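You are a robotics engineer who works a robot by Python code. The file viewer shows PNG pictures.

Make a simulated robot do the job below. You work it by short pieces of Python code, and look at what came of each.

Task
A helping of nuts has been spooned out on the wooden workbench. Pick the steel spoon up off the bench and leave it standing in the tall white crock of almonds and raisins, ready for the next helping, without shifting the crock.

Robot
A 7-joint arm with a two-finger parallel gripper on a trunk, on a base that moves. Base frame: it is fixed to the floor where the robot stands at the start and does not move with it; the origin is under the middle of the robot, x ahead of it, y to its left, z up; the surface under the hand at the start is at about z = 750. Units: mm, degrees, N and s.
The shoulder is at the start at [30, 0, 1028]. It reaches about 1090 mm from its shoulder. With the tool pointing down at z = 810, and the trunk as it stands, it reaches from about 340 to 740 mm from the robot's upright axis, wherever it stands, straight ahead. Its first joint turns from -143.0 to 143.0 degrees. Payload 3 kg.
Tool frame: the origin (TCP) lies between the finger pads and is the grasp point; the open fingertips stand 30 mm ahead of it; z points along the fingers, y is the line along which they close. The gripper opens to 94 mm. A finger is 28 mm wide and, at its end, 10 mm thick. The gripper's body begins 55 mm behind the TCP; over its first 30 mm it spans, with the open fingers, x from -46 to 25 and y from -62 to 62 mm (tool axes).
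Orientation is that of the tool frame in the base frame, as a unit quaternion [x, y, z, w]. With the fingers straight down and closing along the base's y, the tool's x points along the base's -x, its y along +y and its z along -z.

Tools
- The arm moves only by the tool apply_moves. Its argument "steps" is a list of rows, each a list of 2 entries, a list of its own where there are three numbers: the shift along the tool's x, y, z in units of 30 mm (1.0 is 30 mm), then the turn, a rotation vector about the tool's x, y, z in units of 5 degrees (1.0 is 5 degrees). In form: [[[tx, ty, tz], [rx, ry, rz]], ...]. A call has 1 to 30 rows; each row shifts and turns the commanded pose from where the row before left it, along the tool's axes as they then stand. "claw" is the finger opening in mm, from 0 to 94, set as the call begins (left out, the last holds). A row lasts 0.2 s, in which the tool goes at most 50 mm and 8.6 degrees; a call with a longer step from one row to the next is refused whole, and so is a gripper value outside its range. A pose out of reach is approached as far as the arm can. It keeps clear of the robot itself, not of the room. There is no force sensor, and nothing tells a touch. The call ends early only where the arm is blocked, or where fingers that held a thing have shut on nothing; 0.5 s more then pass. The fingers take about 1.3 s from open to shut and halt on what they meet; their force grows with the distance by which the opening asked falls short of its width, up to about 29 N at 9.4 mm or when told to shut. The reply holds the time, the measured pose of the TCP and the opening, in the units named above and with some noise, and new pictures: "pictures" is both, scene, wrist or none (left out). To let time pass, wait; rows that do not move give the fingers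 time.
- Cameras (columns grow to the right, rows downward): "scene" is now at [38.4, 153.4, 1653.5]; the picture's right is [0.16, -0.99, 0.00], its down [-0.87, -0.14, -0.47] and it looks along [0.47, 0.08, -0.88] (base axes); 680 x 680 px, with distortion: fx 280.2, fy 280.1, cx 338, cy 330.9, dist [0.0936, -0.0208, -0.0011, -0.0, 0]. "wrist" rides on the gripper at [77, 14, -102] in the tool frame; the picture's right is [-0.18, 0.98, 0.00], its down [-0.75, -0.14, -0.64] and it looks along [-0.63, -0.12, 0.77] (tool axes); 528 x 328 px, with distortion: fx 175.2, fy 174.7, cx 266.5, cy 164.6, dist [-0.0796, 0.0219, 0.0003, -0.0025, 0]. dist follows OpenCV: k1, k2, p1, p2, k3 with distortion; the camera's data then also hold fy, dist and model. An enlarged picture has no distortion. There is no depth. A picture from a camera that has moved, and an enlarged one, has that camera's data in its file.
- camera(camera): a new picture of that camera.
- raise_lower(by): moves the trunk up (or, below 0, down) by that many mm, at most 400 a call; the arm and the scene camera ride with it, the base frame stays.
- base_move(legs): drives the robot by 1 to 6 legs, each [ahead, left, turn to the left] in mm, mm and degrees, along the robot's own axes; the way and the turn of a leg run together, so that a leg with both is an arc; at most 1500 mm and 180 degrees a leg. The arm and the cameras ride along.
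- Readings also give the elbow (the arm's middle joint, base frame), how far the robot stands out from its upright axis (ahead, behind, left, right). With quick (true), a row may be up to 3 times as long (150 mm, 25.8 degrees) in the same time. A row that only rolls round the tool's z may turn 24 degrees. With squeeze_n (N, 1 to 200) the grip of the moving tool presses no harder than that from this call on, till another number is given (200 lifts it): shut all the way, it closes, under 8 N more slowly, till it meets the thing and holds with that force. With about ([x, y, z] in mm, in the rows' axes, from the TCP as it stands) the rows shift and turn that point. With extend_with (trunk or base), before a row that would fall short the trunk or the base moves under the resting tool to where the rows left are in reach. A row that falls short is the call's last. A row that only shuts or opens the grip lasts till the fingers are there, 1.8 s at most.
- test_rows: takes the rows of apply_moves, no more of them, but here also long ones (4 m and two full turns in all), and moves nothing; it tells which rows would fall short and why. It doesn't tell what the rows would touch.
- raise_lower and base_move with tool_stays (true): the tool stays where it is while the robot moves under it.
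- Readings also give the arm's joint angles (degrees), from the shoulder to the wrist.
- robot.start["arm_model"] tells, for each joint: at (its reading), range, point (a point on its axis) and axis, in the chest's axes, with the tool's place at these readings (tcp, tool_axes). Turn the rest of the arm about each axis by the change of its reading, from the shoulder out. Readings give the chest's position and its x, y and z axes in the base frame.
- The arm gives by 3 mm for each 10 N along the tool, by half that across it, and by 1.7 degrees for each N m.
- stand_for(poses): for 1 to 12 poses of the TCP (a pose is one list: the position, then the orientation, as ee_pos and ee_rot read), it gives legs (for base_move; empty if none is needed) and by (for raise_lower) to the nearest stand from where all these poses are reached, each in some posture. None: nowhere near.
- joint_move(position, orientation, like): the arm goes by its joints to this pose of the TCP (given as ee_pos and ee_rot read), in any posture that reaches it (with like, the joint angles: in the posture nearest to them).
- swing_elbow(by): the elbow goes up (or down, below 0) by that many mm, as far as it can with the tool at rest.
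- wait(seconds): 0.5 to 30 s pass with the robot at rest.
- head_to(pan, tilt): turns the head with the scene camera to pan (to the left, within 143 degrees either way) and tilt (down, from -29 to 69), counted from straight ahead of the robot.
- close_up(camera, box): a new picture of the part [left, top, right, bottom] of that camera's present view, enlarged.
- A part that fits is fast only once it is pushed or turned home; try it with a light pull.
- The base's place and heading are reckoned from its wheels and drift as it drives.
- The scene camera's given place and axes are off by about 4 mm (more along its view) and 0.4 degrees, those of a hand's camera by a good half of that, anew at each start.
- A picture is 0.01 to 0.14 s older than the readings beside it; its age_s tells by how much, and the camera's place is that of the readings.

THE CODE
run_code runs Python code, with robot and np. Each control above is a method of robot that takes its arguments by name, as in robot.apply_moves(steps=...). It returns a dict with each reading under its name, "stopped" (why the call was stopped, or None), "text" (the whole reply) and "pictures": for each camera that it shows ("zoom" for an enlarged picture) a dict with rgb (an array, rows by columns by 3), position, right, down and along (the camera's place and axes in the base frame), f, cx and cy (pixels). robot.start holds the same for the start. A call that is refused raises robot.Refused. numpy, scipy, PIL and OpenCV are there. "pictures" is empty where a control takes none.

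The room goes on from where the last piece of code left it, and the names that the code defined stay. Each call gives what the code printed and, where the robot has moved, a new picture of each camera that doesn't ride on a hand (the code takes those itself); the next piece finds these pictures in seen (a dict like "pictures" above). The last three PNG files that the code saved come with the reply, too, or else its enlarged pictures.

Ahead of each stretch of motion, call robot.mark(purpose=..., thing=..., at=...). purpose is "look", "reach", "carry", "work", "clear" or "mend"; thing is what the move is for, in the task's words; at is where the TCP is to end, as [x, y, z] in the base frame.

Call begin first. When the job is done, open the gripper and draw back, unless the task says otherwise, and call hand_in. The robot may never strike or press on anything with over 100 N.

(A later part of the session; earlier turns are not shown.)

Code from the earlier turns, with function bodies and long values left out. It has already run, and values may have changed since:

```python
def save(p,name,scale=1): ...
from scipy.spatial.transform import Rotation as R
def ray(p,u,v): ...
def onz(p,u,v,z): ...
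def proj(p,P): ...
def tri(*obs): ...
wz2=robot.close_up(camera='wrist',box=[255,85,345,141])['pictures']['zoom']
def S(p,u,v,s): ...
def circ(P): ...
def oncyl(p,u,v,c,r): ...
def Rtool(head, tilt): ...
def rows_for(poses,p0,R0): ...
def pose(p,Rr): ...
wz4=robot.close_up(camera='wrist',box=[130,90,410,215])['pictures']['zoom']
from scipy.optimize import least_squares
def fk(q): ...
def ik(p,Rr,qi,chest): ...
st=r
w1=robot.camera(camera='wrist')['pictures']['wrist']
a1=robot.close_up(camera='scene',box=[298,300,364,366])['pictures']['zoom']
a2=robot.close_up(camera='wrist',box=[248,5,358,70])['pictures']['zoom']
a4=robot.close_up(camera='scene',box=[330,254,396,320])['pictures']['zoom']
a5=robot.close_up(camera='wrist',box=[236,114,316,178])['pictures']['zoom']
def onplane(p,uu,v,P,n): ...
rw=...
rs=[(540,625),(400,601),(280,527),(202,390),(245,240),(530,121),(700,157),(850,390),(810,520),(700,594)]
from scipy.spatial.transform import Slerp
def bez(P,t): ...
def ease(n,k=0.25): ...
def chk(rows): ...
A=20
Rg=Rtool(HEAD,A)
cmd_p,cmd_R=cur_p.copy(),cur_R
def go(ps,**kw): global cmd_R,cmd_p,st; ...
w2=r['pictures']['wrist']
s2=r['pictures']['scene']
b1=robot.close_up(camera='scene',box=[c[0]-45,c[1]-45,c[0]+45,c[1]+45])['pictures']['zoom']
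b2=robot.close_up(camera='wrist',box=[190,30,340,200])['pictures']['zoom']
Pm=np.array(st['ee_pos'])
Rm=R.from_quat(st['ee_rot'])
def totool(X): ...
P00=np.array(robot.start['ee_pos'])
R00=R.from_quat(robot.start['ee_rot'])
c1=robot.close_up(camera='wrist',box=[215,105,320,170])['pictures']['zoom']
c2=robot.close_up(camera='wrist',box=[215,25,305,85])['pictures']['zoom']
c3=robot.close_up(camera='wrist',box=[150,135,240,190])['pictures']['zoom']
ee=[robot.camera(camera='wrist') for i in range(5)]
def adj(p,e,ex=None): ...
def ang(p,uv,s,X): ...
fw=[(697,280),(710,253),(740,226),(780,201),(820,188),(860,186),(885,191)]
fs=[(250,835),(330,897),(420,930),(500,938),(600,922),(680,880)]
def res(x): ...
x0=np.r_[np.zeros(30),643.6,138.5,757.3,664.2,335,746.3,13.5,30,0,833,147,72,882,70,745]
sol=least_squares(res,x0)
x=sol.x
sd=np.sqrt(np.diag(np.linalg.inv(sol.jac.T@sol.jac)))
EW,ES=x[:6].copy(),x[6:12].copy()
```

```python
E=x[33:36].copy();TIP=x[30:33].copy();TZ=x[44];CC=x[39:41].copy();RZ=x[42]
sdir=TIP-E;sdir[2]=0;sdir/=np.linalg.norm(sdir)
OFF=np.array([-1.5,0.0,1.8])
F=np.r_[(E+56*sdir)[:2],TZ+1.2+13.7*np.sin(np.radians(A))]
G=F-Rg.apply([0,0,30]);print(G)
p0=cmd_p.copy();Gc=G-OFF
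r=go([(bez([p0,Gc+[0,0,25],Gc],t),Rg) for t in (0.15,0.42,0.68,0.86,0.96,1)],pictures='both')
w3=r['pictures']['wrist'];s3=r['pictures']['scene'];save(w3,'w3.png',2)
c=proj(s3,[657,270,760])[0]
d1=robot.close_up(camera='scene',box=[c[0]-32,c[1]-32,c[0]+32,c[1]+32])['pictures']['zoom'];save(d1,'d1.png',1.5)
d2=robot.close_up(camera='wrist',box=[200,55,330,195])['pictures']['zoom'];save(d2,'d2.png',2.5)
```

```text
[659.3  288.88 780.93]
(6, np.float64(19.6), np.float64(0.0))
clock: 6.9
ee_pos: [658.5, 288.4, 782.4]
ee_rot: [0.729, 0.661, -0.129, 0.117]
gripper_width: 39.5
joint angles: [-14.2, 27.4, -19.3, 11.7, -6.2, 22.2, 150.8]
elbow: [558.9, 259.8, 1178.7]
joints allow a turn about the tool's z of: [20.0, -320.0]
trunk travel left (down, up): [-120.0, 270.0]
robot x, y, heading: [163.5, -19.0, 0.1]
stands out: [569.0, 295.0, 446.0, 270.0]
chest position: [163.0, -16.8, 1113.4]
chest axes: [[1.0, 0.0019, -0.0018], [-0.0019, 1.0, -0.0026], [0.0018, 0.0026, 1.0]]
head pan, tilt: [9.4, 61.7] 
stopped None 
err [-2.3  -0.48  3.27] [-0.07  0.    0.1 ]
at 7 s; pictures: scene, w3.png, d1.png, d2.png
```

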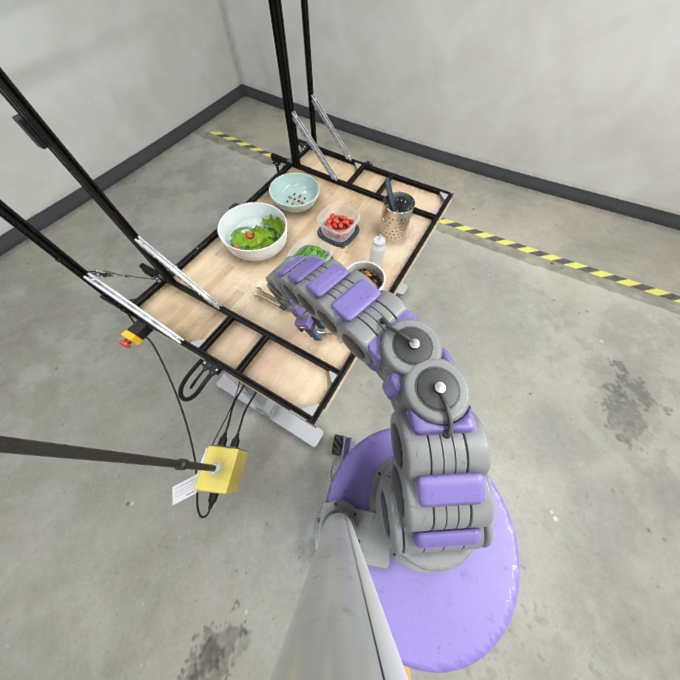

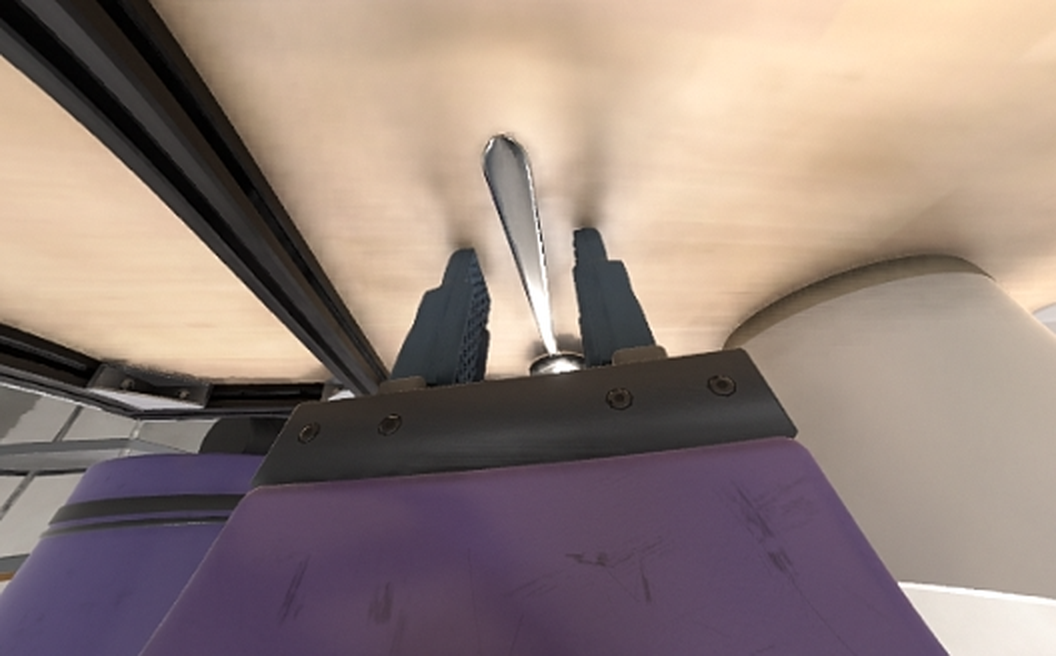

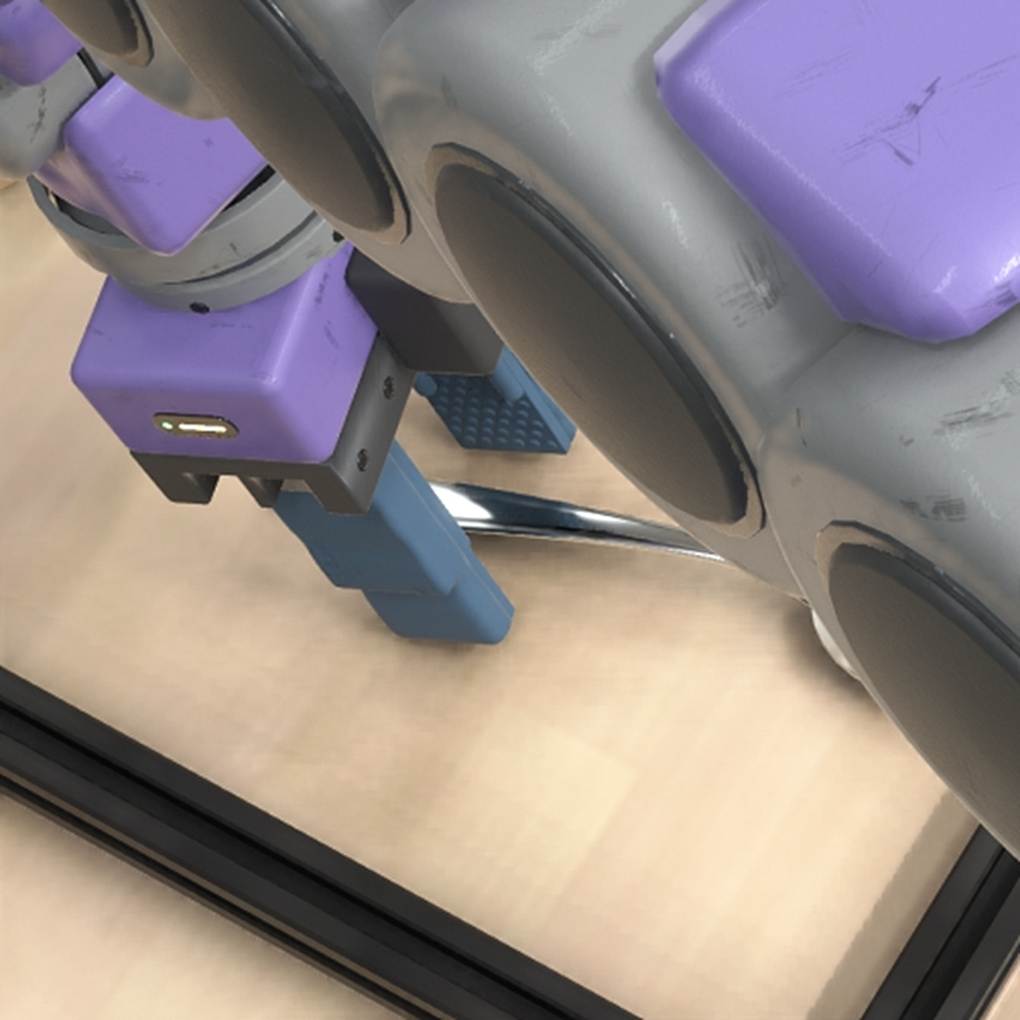

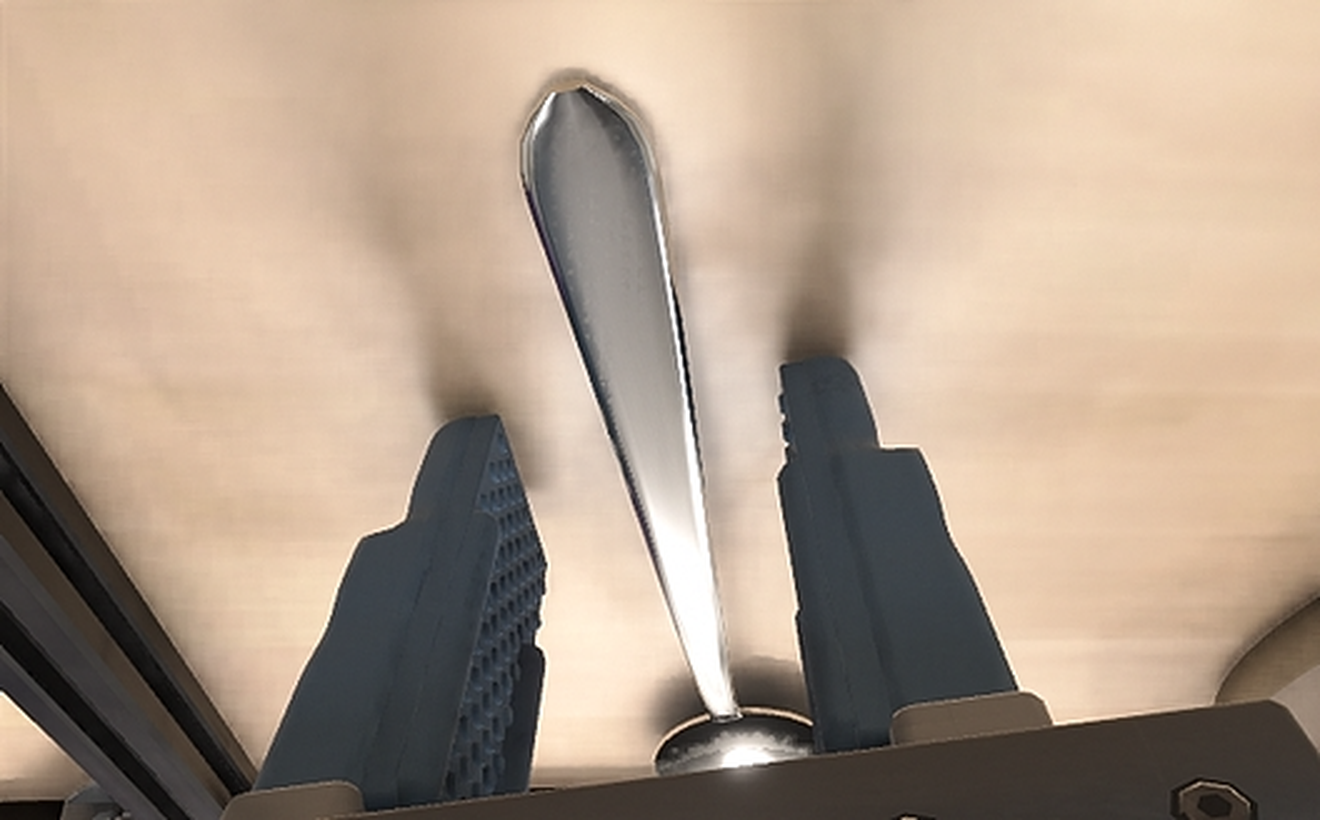

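```python
Pm=np.array(st['ee_pos']);Rm=R.from_quat(st['ee_rot'])
print(totool(np.array(d2['position'])),np.array(d2['position'])-np.array(c2['position']))
X,e=tri(S(adj(d2,EW),568,86,2.5),S(adj(c2,EW),451,111,2));print(X,e,totool(X))
X,e=tri(S(adj(d2,EW),568,86,2.5),S(adj(a2,EW,x[12:18]),976,256,2),S(adj(a1,ES),108,468,1.5));print(X,e,totool(X))
print('corner',Pm+Rm.apply([13.7,20,30]),tri(S(adj(d2,EW),780,366,2.5),S(adj(d1,ES),466,448,1.5)))
print('tip in tool',totool(TIP))
for y in (-20,20): print((proj(adj(d1,ES),[Pm+Rm.apply([13.7,y,30]),Pm+Rm.apply([-13.7,y,30])])+.5)*1.5)
```

```text
[  74.96   13.54 -103.19] [ -0.2  -7.5 -62.8]
[664.65 337.2  755.55] [0.55, 0.55] [55.4   1.36  8.35]
[663.16 334.27 749.27] [0.25, 0.5, 0.46] [54.68  0.16 15.29]
corner [678.66 289.01 749.52] (array([678.07, 286.92, 748.79]), [0.48, 0.48])
tip in tool [-132.62    1.08   72.78]
[[404.65 593.12]
 [511.11 601.09]]
[[456.68 444.76]
 [561.8  450.93]]
at 7 s; pictures: none, as the robot has not moved
```

```python
r=go([(cmd_p,cmd_R)],claw=0,pictures='both')
w4=r['pictures']['wrist'];s4=r['pictures']['scene']
c=proj(s4,[657,270,760])[0]
e1=robot.close_up(camera='scene',box=[c[0]-32,c[1]-32,c[0]+32,c[1]+32])['pictures']['zoom'];save(e1,'e1.png',1.5)
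e2=robot.close_up(camera='wrist',box=[200,55,330,195])['pictures']['zoom'];save(e2,'e2.png',2.5)
```

```text
(1, np.float64(0.0), np.float64(0.0))
clock: 7.9
ee_pos: [660.8, 289.1, 782.9]
ee_rot: [0.729, 0.661, -0.129, 0.117]
gripper_width: 11.5
joint angles: [-14.2, 27.5, -19.2, 11.5, -6.4, 22.3, 150.7]
elbow: [567.1, 260.2, 1179.9]
joints allow a turn about the tool's z of: [20.0, -320.0]
trunk travel left (down, up): [-120.0, 270.0]
robot x, y, heading: [163.4, -19.0, 0.1]
stands out: [571.0, 295.0, 446.0, 270.0]
chest position: [163.7, -16.8, 1112.2]
chest axes: [[1.0, 0.0019, -0.0019], [-0.0019, 1.0, -0.0025], [0.0019, 0.0025, 1.0]]
head pan, tilt: [9.4, 61.7] 
stopped None 
err [-0.    0.22  3.77] [-0.07  0.    0.1 ]
at 8 s; pictures: scene, e1.png, e2.png
```

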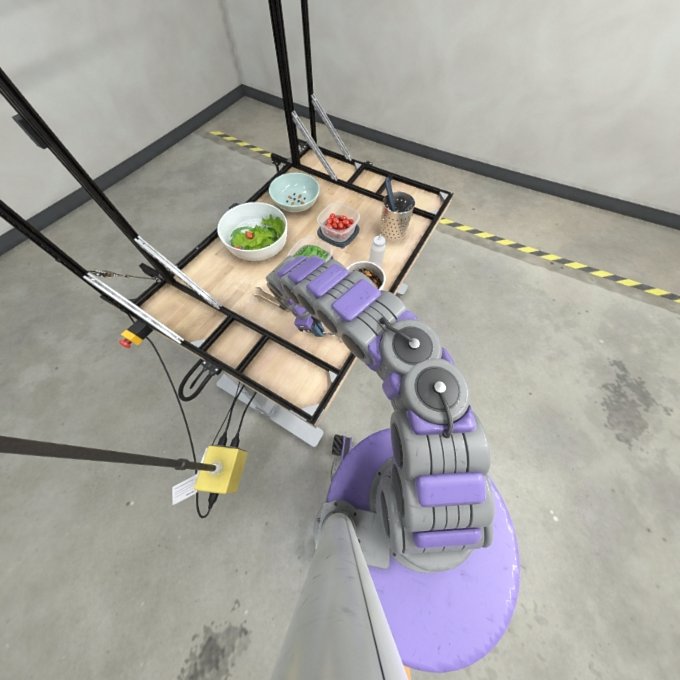

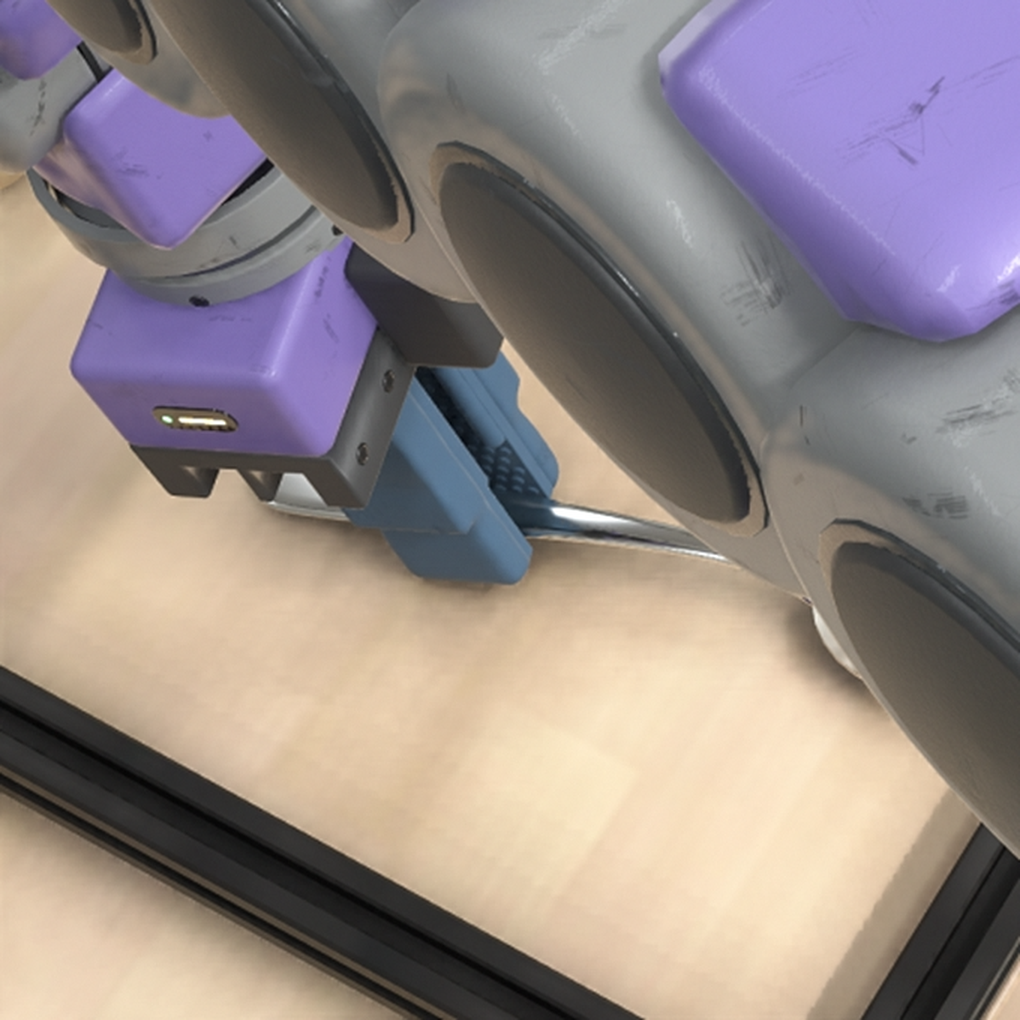

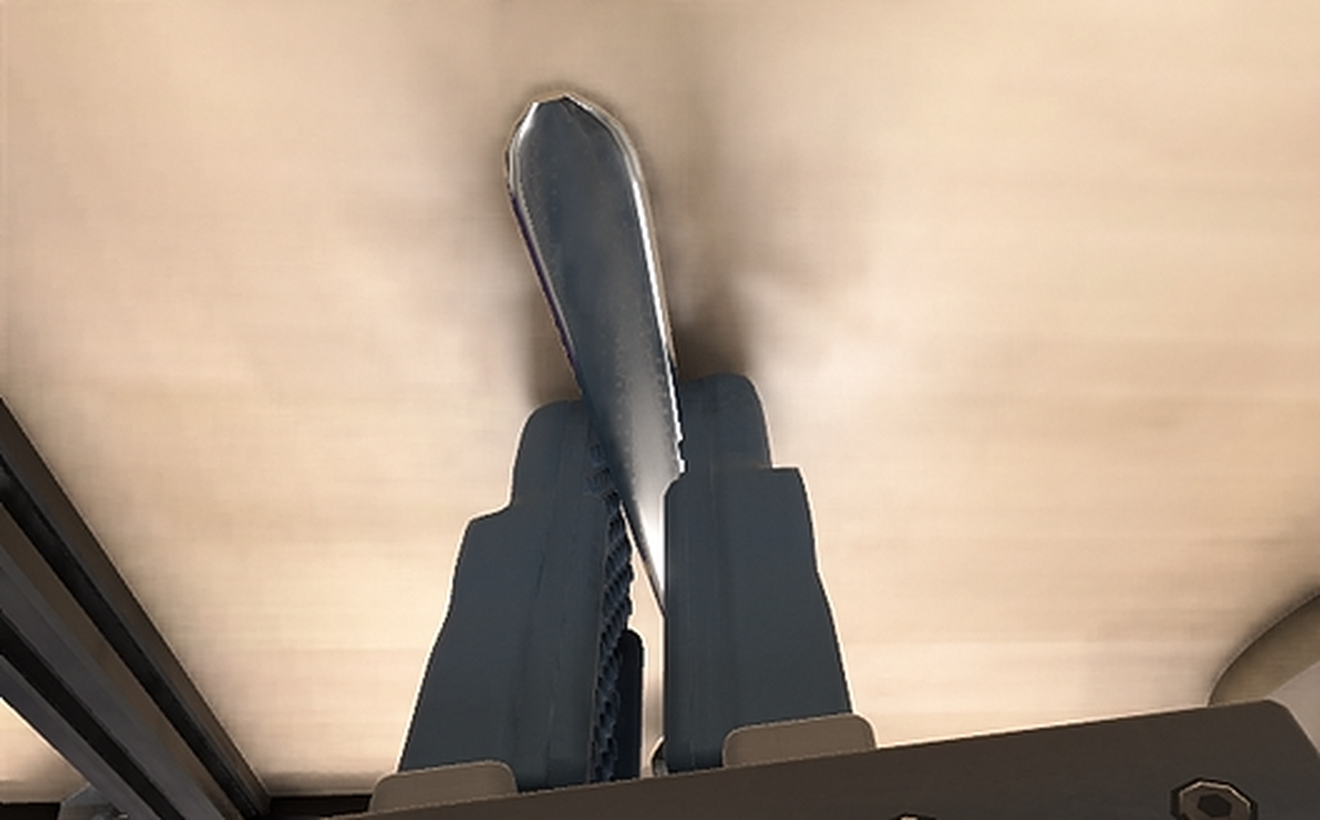

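```python
tipT=np.array([-132.6,0,73.]);endT=np.array([54.7,0,15.5])
H2=-100.
sh=np.array([np.cos(np.radians(H2)),np.sin(np.radians(H2)),0])
OFF=np.array([-1.2,0.0,2.2])
def tip_pose(rr,z,theta,lat=0):
    Rf=Rtool(H2,20-theta);tp=np.r_[CC,z]-rr*sh+lat*np.cross([0,0,1],sh)
    return tp-Rf.apply(tipT)-OFF,Rf
Pf,Rf=tip_pose(38,893,82)
p0=cmd_p.copy();sl=Slerp([0,1],R.concatenate([cmd_R,Rf]))
sm=lambda t,a,b:(lambda u:u*u*(3-2*u))(np.clip((t-a)/(b-a),0,1))
ctrl=[p0,p0+[0,0,150],np.array([690,240,1100]),Pf+[-5,5,65],Pf]
tt=np.linspace(0,1,400);pp=np.array([bez(ctrl,t) for t in tt]);al=np.r_[0,np.cumsum(np.linalg.norm(np.diff(pp,axis=0),axis=1))];al/=al[-1]
car=[(bez(ctrl,np.interp(u,al,tt)),sl(0.5*sm(u,0.04,0.97)+0.5*np.clip((u-.04)/.93,0,1))) for u in ease(20,0.22)]
for p,Q in car:
    t=p+OFF+Q.apply(tipT);print(p.round(),t.round(),round(np.linalg.norm(t[:2]-CC)))
rows=rows_for(car+[tip_pose(30,830,82),tip_pose(22,775,82),tip_pose(22,775,66)],cmd_p,cmd_R);print(chk(rows[:20]),robot.test_rows(steps=rows)['text'])
```

```text
[661. 289. 782.] [645. 140. 761.] 190
[661. 289. 792.] [645. 140. 771.] 190
[661. 288. 807.] [645. 140. 783.] 189
[662. 287. 829.] [646. 140. 797.] 189
[664. 284. 857.] [648. 141. 813.] 186
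[668. 281. 884.] [651. 142. 827.] 183
[672. 277. 911.] [656. 145. 840.] 178
[679. 271. 937.] [663. 149. 851.] 171
[687. 265. 963.] [672. 154. 863.] 162
[697. 258. 987.] [684. 160. 875.] 151
[ 709.  250. 1010.] [698. 166. 887.] 138
[ 724.  241. 1032.] [714. 173. 899.] 122
[ 742.  231. 1050.] [734. 179. 911.] 105
[ 763.  220. 1065.] [757. 184. 920.] 85
[ 786.  209. 1074.] [782. 186. 926.] 64
[ 811.  198. 1074.] [809. 187. 926.] 46
[ 829.  190. 1066.] [828. 187. 917.] 39
[ 839.  186. 1054.] [838. 188. 905.] 39
[ 841.  184. 1045.] [841. 187. 896.] 38
[ 842.  184. 1042.] [841. 186. 893.] 38
(20, np.float64(27.6), np.float64(7.0)) every row is in reach
at 8 s; pictures: scene
```

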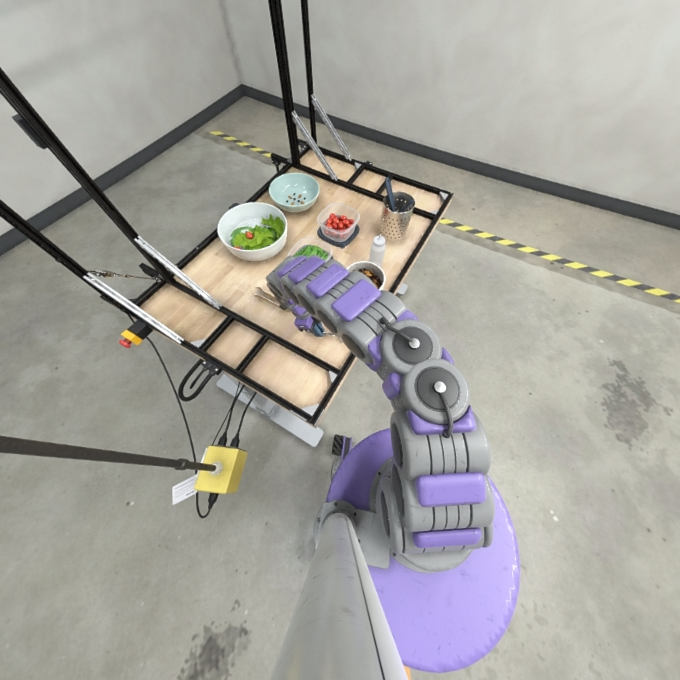

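```python
robot.mark(purpose='carry',thing='steel spoon',at=(Pf+OFF).round().tolist())
r=go(car,pictures='both')
def look(tag,cz=900,half=50):
    global sc,wr,fz,fw_,Pm,Rm
    Pm=np.array(st['ee_pos']);Rm=R.from_quat(st['ee_rot'])
    sc=robot.camera(camera='scene')['pictures']['scene']
    c=proj(sc,[836,160,cz])[0]
    fz=robot.close_up(camera='scene',box=[c[0]-half,c[1]-half,c[0]+half,c[1]+half])['pictures']['zoom'];save(fz,tag+'s.png',1.5)
    wr=robot.camera(camera='wrist')['pictures']['wrist'];save(wr,tag+'w.png',2)
    fw_=robot.close_up(camera='wrist',box=[200,55,330,195])['pictures']['zoom'];save(fw_,tag+'wz.png',2.5)
    print('expected tip, end in scene zoom',((proj(adj(fz,ES),[Pm+Rm.apply(tipT),Pm+Rm.apply(endT)])+.5)*1.5).round(),'tip',Pm+Rm.apply(tipT))
look('f',950,58)
```

```text
(20, np.float64(27.6), np.float64(7.0))
clock: 12.4
ee_pos: [841.4, 185.1, 1043.2]
ee_rot: [0.655, 0.554, 0.393, -0.331]
gripper_width: 11.5
joint angles: [-33.7, 20.6, 29.0, 11.9, 39.0, 24.8, 64.9]
elbow: [611.3, -36.1, 1281.9]
joints allow a turn about the tool's z of: [110.0, -240.0]
trunk travel left (down, up): [-120.0, 270.0]
robot x, y, heading: [163.4, -19.0, 0.1]
stands out: [721.0, 293.0, 270.0, 270.0]
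chest position: [165.0, -18.7, 1112.5]
chest axes: [[1.0, 0.0019, -0.003], [-0.0019, 1.0, -0.001], [0.003, 0.001, 1.0]]
head pan, tilt: [9.4, 61.7] 
stopped None 
err [-0.31  1.03  1.05] [-0.18 -0.08  0.39]
expected tip, end in scene zoom [[440. 591.]
 [360. 176.]] tip [841.97 186.81 891.84]
at 12 s; pictures: scene, fs.png, fw.png, fwz.png
```

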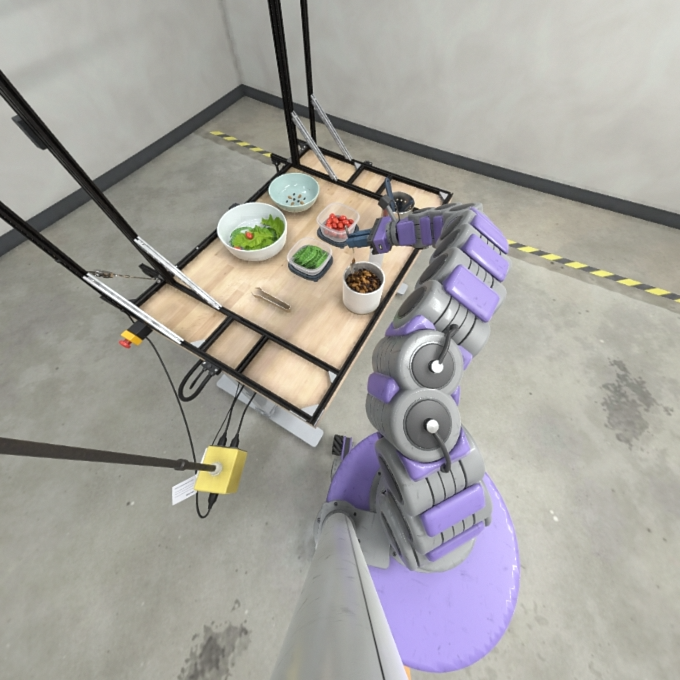

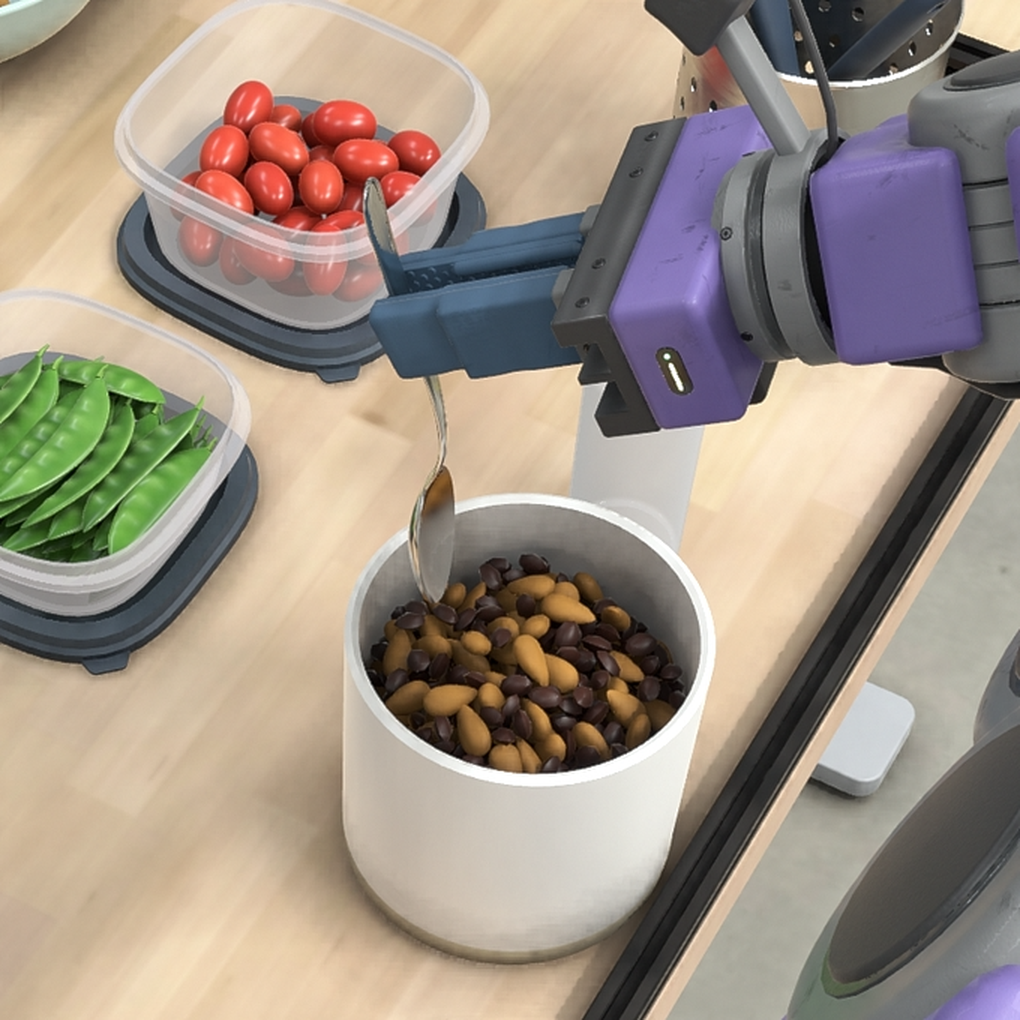

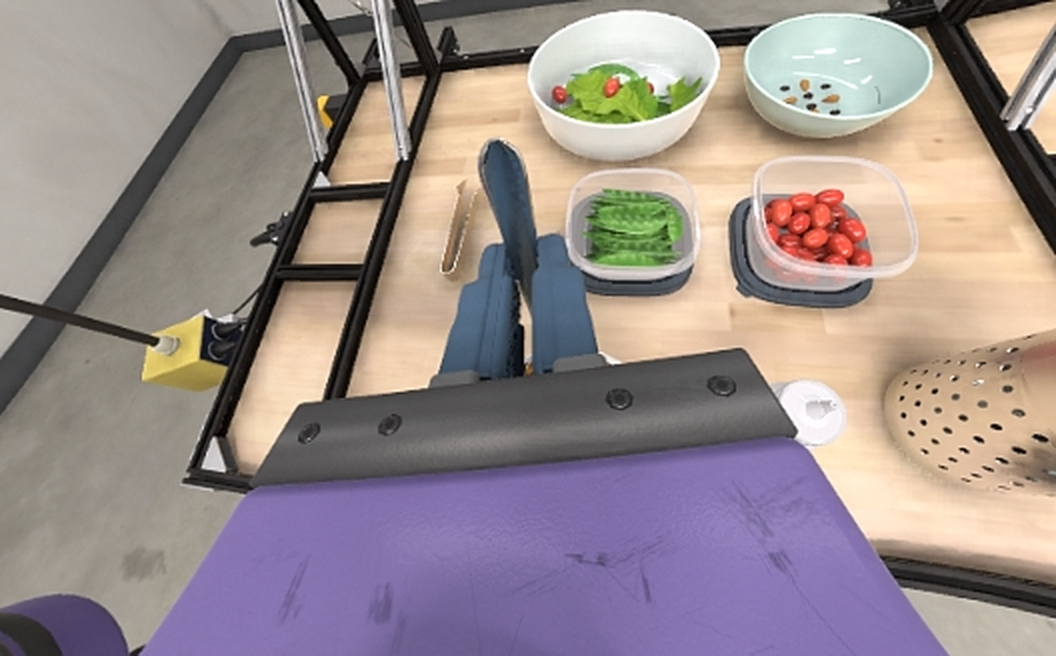

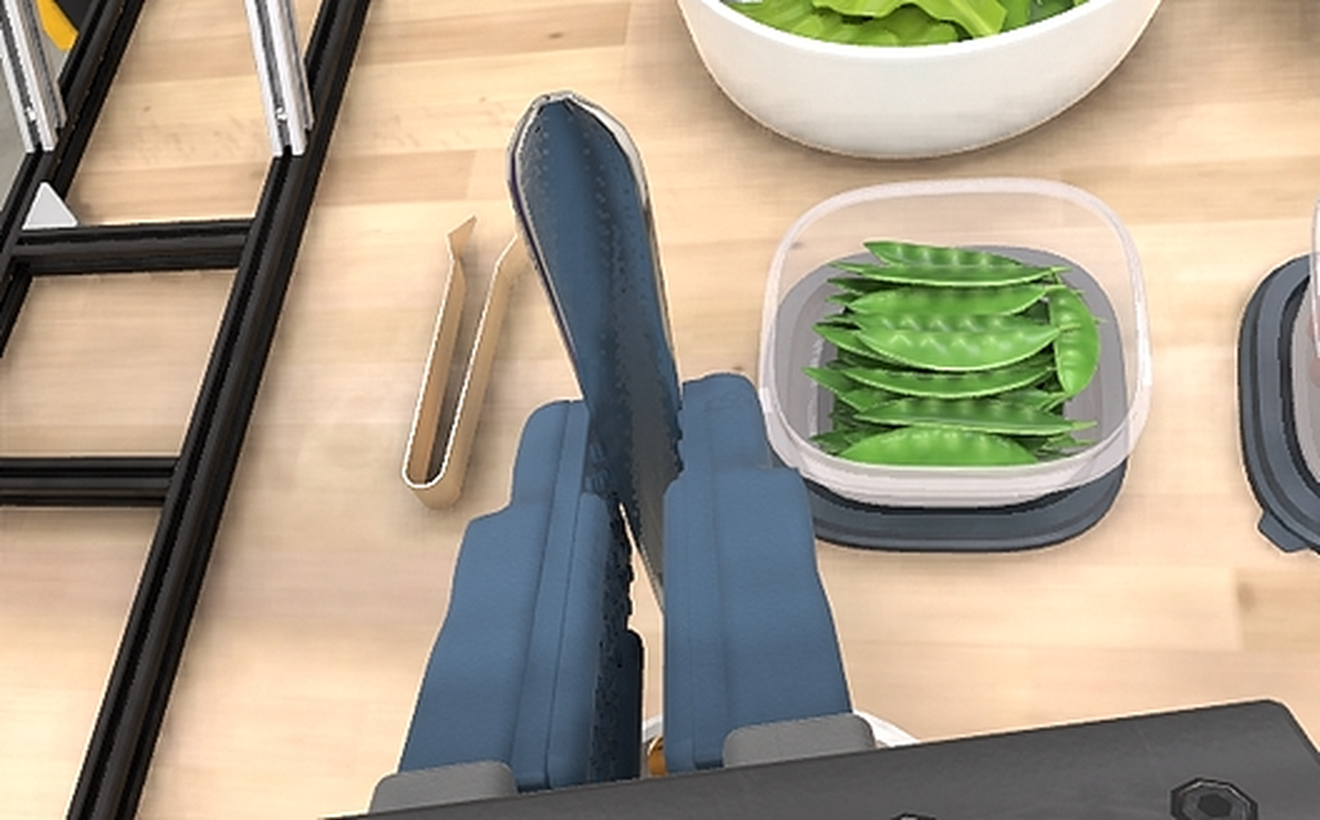

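```python
fz0,fw0=fz,fw_
rl=lambda z:38-(893-z)*np.tan(np.radians(8))
robot.mark(purpose='carry',thing='steel spoon',at=(tip_pose(rl(785),785,82)[0]+OFF).round().tolist())
r=go([tip_pose(rl(z),z,82) for z in (886,874,862,852,845,839,833,828,824,821)])
look('g',950,58)
```

```text
(10, np.float64(12.1), np.float64(0.0))
clock: 14.8
ee_pos: [837.5, 172.2, 972.1]
ee_rot: [0.656, 0.554, 0.393, -0.33]
gripper_width: 11.6
joint angles: [-31.5, 23.7, 28.0, 12.1, 46.5, 25.0, 56.8]
elbow: [624.6, -36.4, 1233.3]
joints allow a turn about the tool's z of: [120.0, -230.0]
trunk travel left (down, up): [-120.0, 270.0]
robot x, y, heading: [163.4, -19.0, 0.1]
stands out: [718.0, 293.0, 270.0, 270.0]
chest position: [164.8, -18.8, 1112.3]
chest axes: [[1.0, 0.0019, -0.0029], [-0.0019, 1.0, -0.0009], [0.0029, 0.0009, 1.0]]
head pan, tilt: [9.4, 61.7] 
stopped None 
err [-2.46 -1.9   1.95] [-0.29 -0.09  0.28]
expected tip, end in scene zoom [[461. 715.]
 [390. 352.]] tip [838.12 173.61 820.74]
at 16 s; pictures: scene, gs.png, gw.png, gwz.png
```

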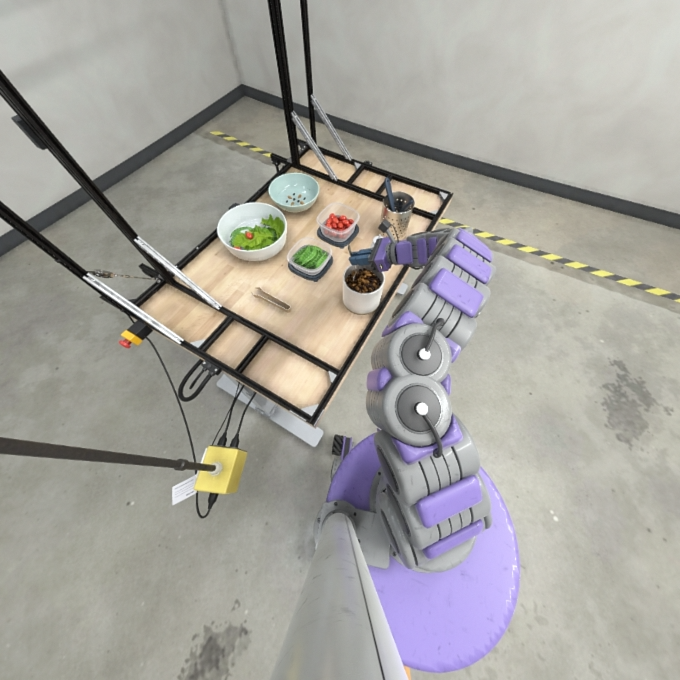

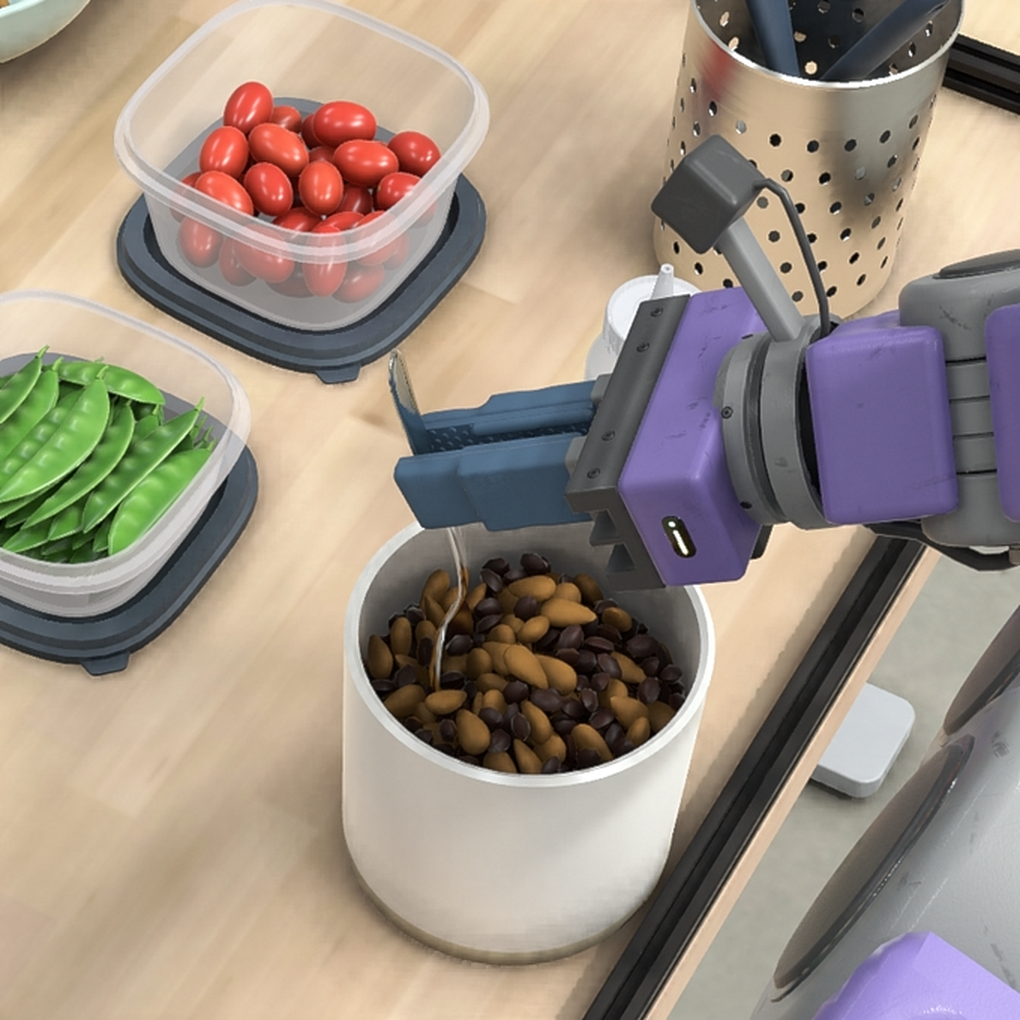

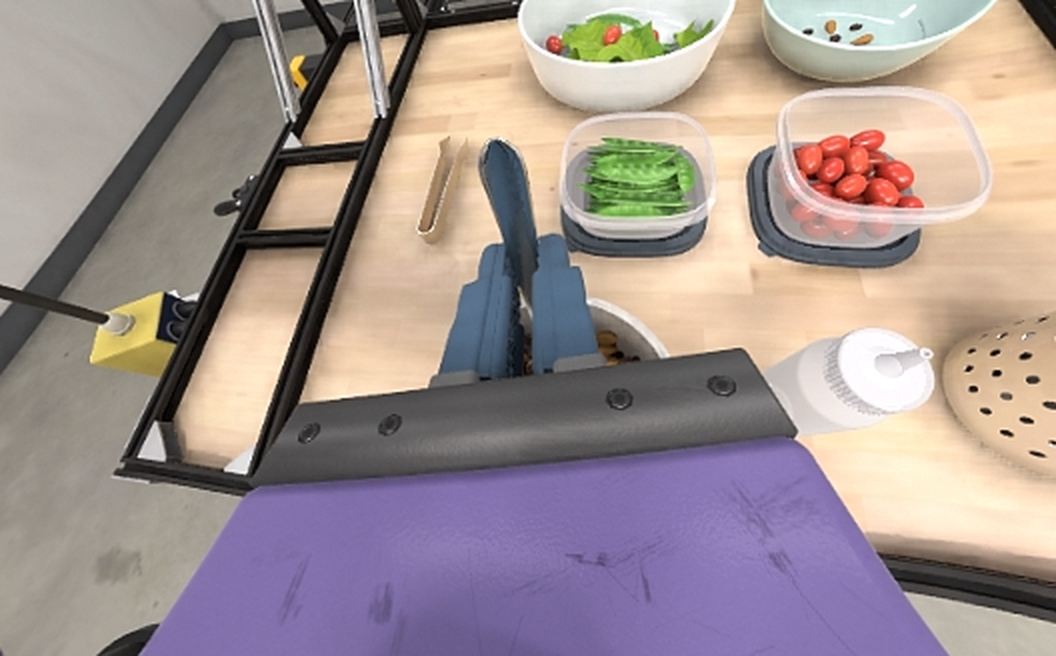

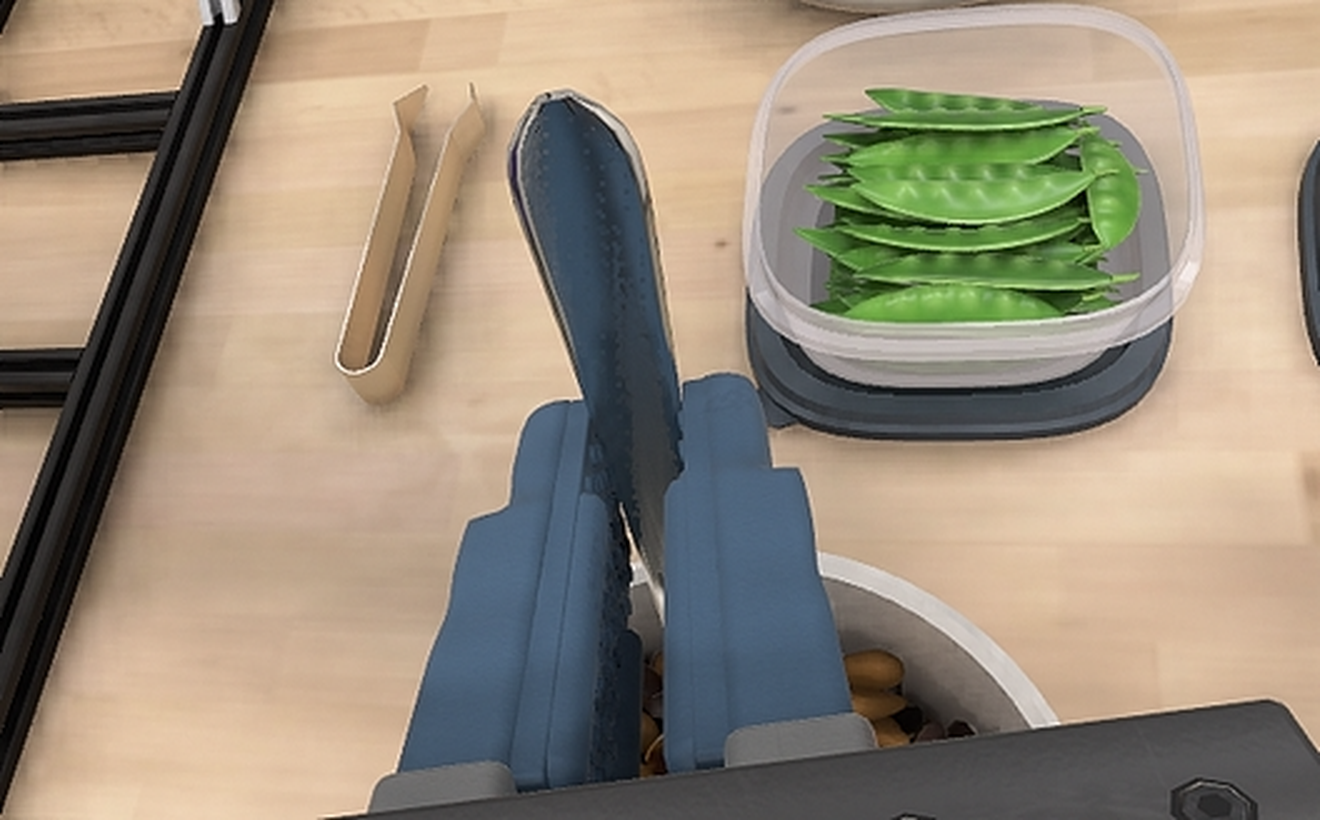

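```python
zs=[818,813,808,803,799,797];ths=np.interp(zs,[797,821],[77,82])
r=go([tip_pose(rl(z),z,t) for z,t in zip(zs,ths)])
look('h',950,58)
```

```text
(6, np.float64(5.5), np.float64(1.0))
clock: 19.9
ee_pos: [839.4, 181.1, 947.3]
ee_rot: [0.674, 0.564, 0.365, -0.308]
gripper_width: 11.6
joint angles: [-31.5, 24.2, 26.3, 12.2, 45.7, 23.5, 58.4]
elbow: [629.2, -19.0, 1225.6]
joints allow a turn about the tool's z of: [120.0, -230.0]
trunk travel left (down, up): [-120.0, 270.0]
robot x, y, heading: [163.4, -19.0, 0.1]
stands out: [720.0, 293.0, 270.0, 270.0]
chest position: [164.7, -18.8, 1112.3]
chest axes: [[1.0, 0.0019, -0.0028], [-0.0019, 1.0, -0.0009], [0.0028, 0.001, 1.0]]
head pan, tilt: [9.4, 61.7] 
stopped None 
err [-2.26 -2.68  1.53] [ 0.08  0.19 -0.05]
expected tip, end in scene zoom [[465. 753.]
 [356. 399.]] tip [836.99 170.47 796.33]
at 21 s; pictures: scene, hs.png, hw.png, hwz.png
```

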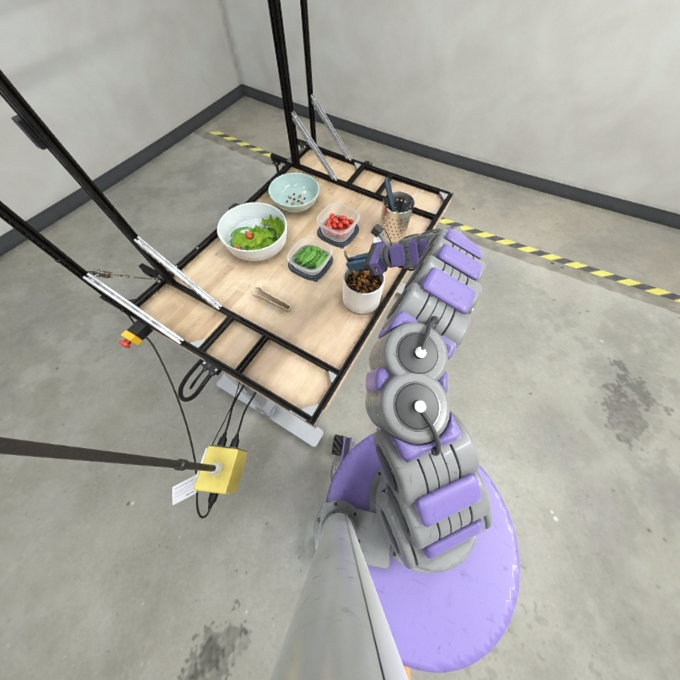

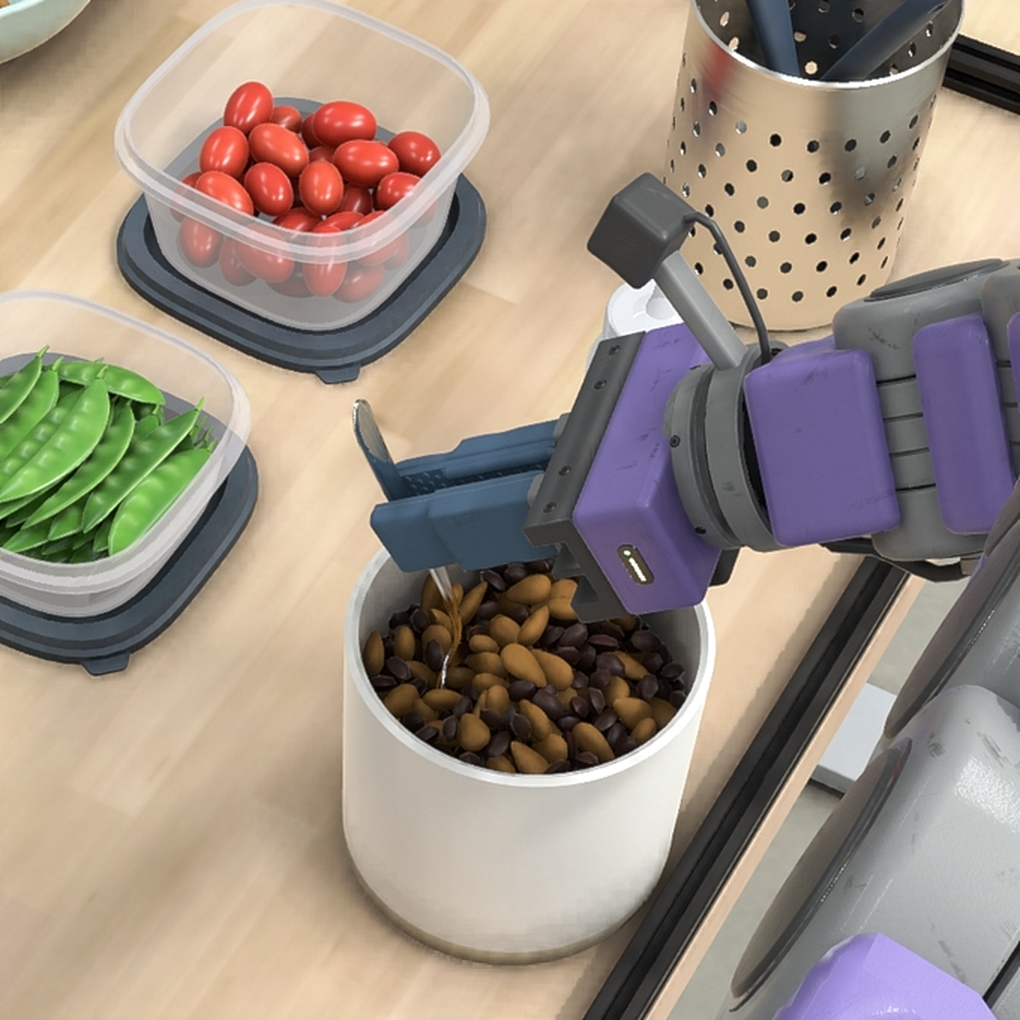

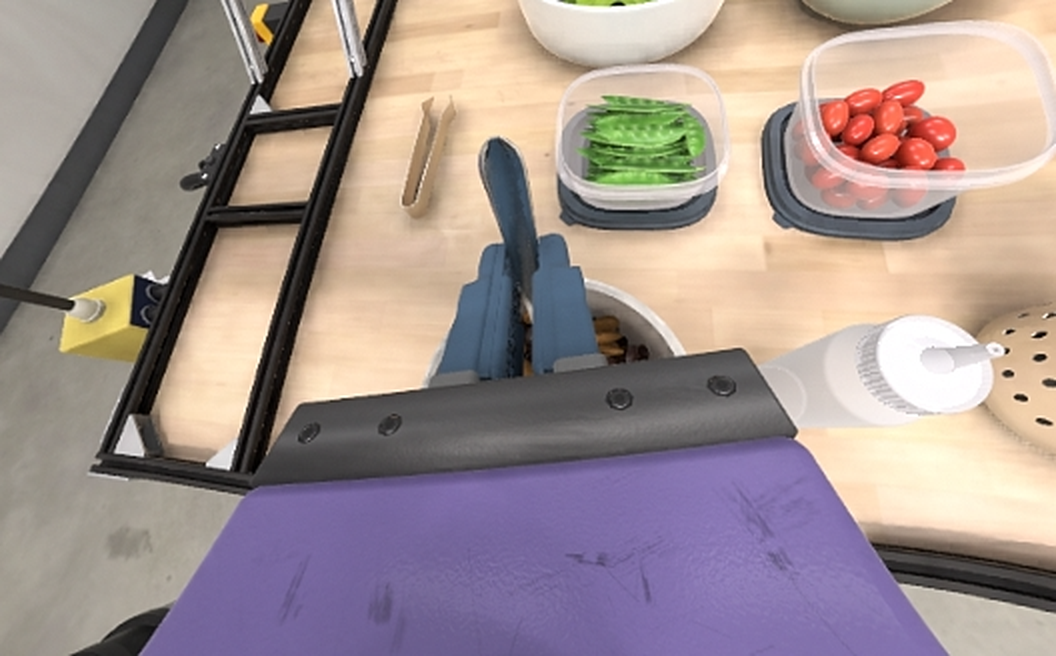

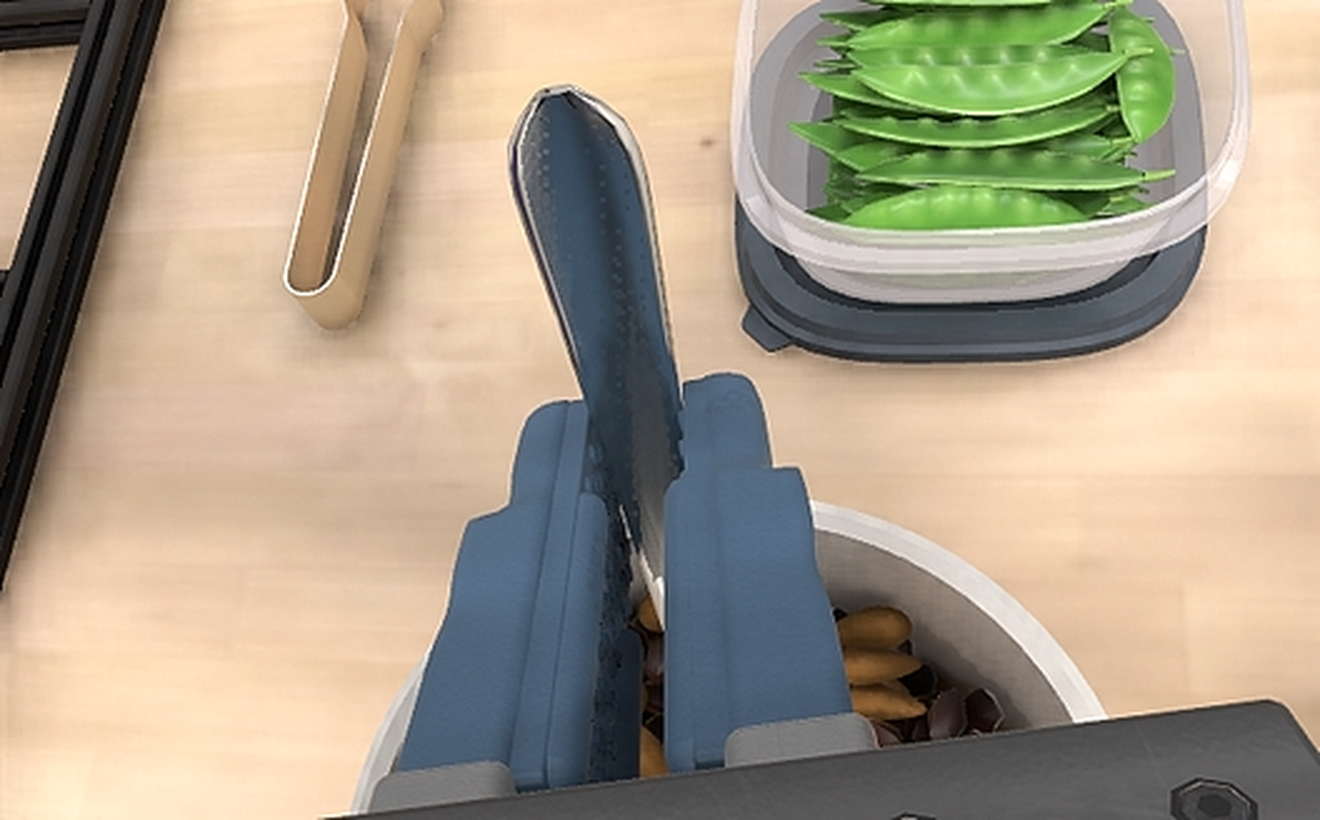

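```python
zs=[794,790,786,782,779,777];ths=np.interp(zs,[777,797],[73,77]);r0=rl(797)
robot.mark(purpose='carry',thing='steel spoon',at=(tip_pose(r0,777,73)[0]+OFF).round().tolist())
r=go([tip_pose(r0,z,t) for z,t in zip(zs,ths)])
look('i',950,58)
```

```text
(6, np.float64(4.7), np.float64(0.8))
clock: 22.4
ee_pos: [840.9, 192.8, 925.6]
ee_rot: [0.685, 0.576, 0.34, -0.289]
gripper_width: 12.0
joint angles: [-31.7, 24.8, 24.7, 12.1, 45.2, 22.4, 60.0]
elbow: [634.2, -0.5, 1221.6]
joints allow a turn about the tool's z of: [110.0, -240.0]
trunk travel left (down, up): [-120.0, 270.0]
robot x, y, heading: [163.4, -19.0, 0.1]
stands out: [723.0, 294.0, 270.0, 270.0]
chest position: [164.7, -18.5, 1112.3]
chest axes: [[1.0, 0.0019, -0.0028], [-0.0019, 1.0, -0.0012], [0.0028, 0.0012, 1.0]]
head pan, tilt: [9.4, 61.7] 
stopped None 
err [-2.59 -1.32  0.97] [0.04 0.24 0.24]
expected tip, end in scene zoom [[459. 782.]
 [318. 440.]] tip [836.63 171.72 775.77]
at 23 s; pictures: scene, is.png, iw.png, iwz.png
```

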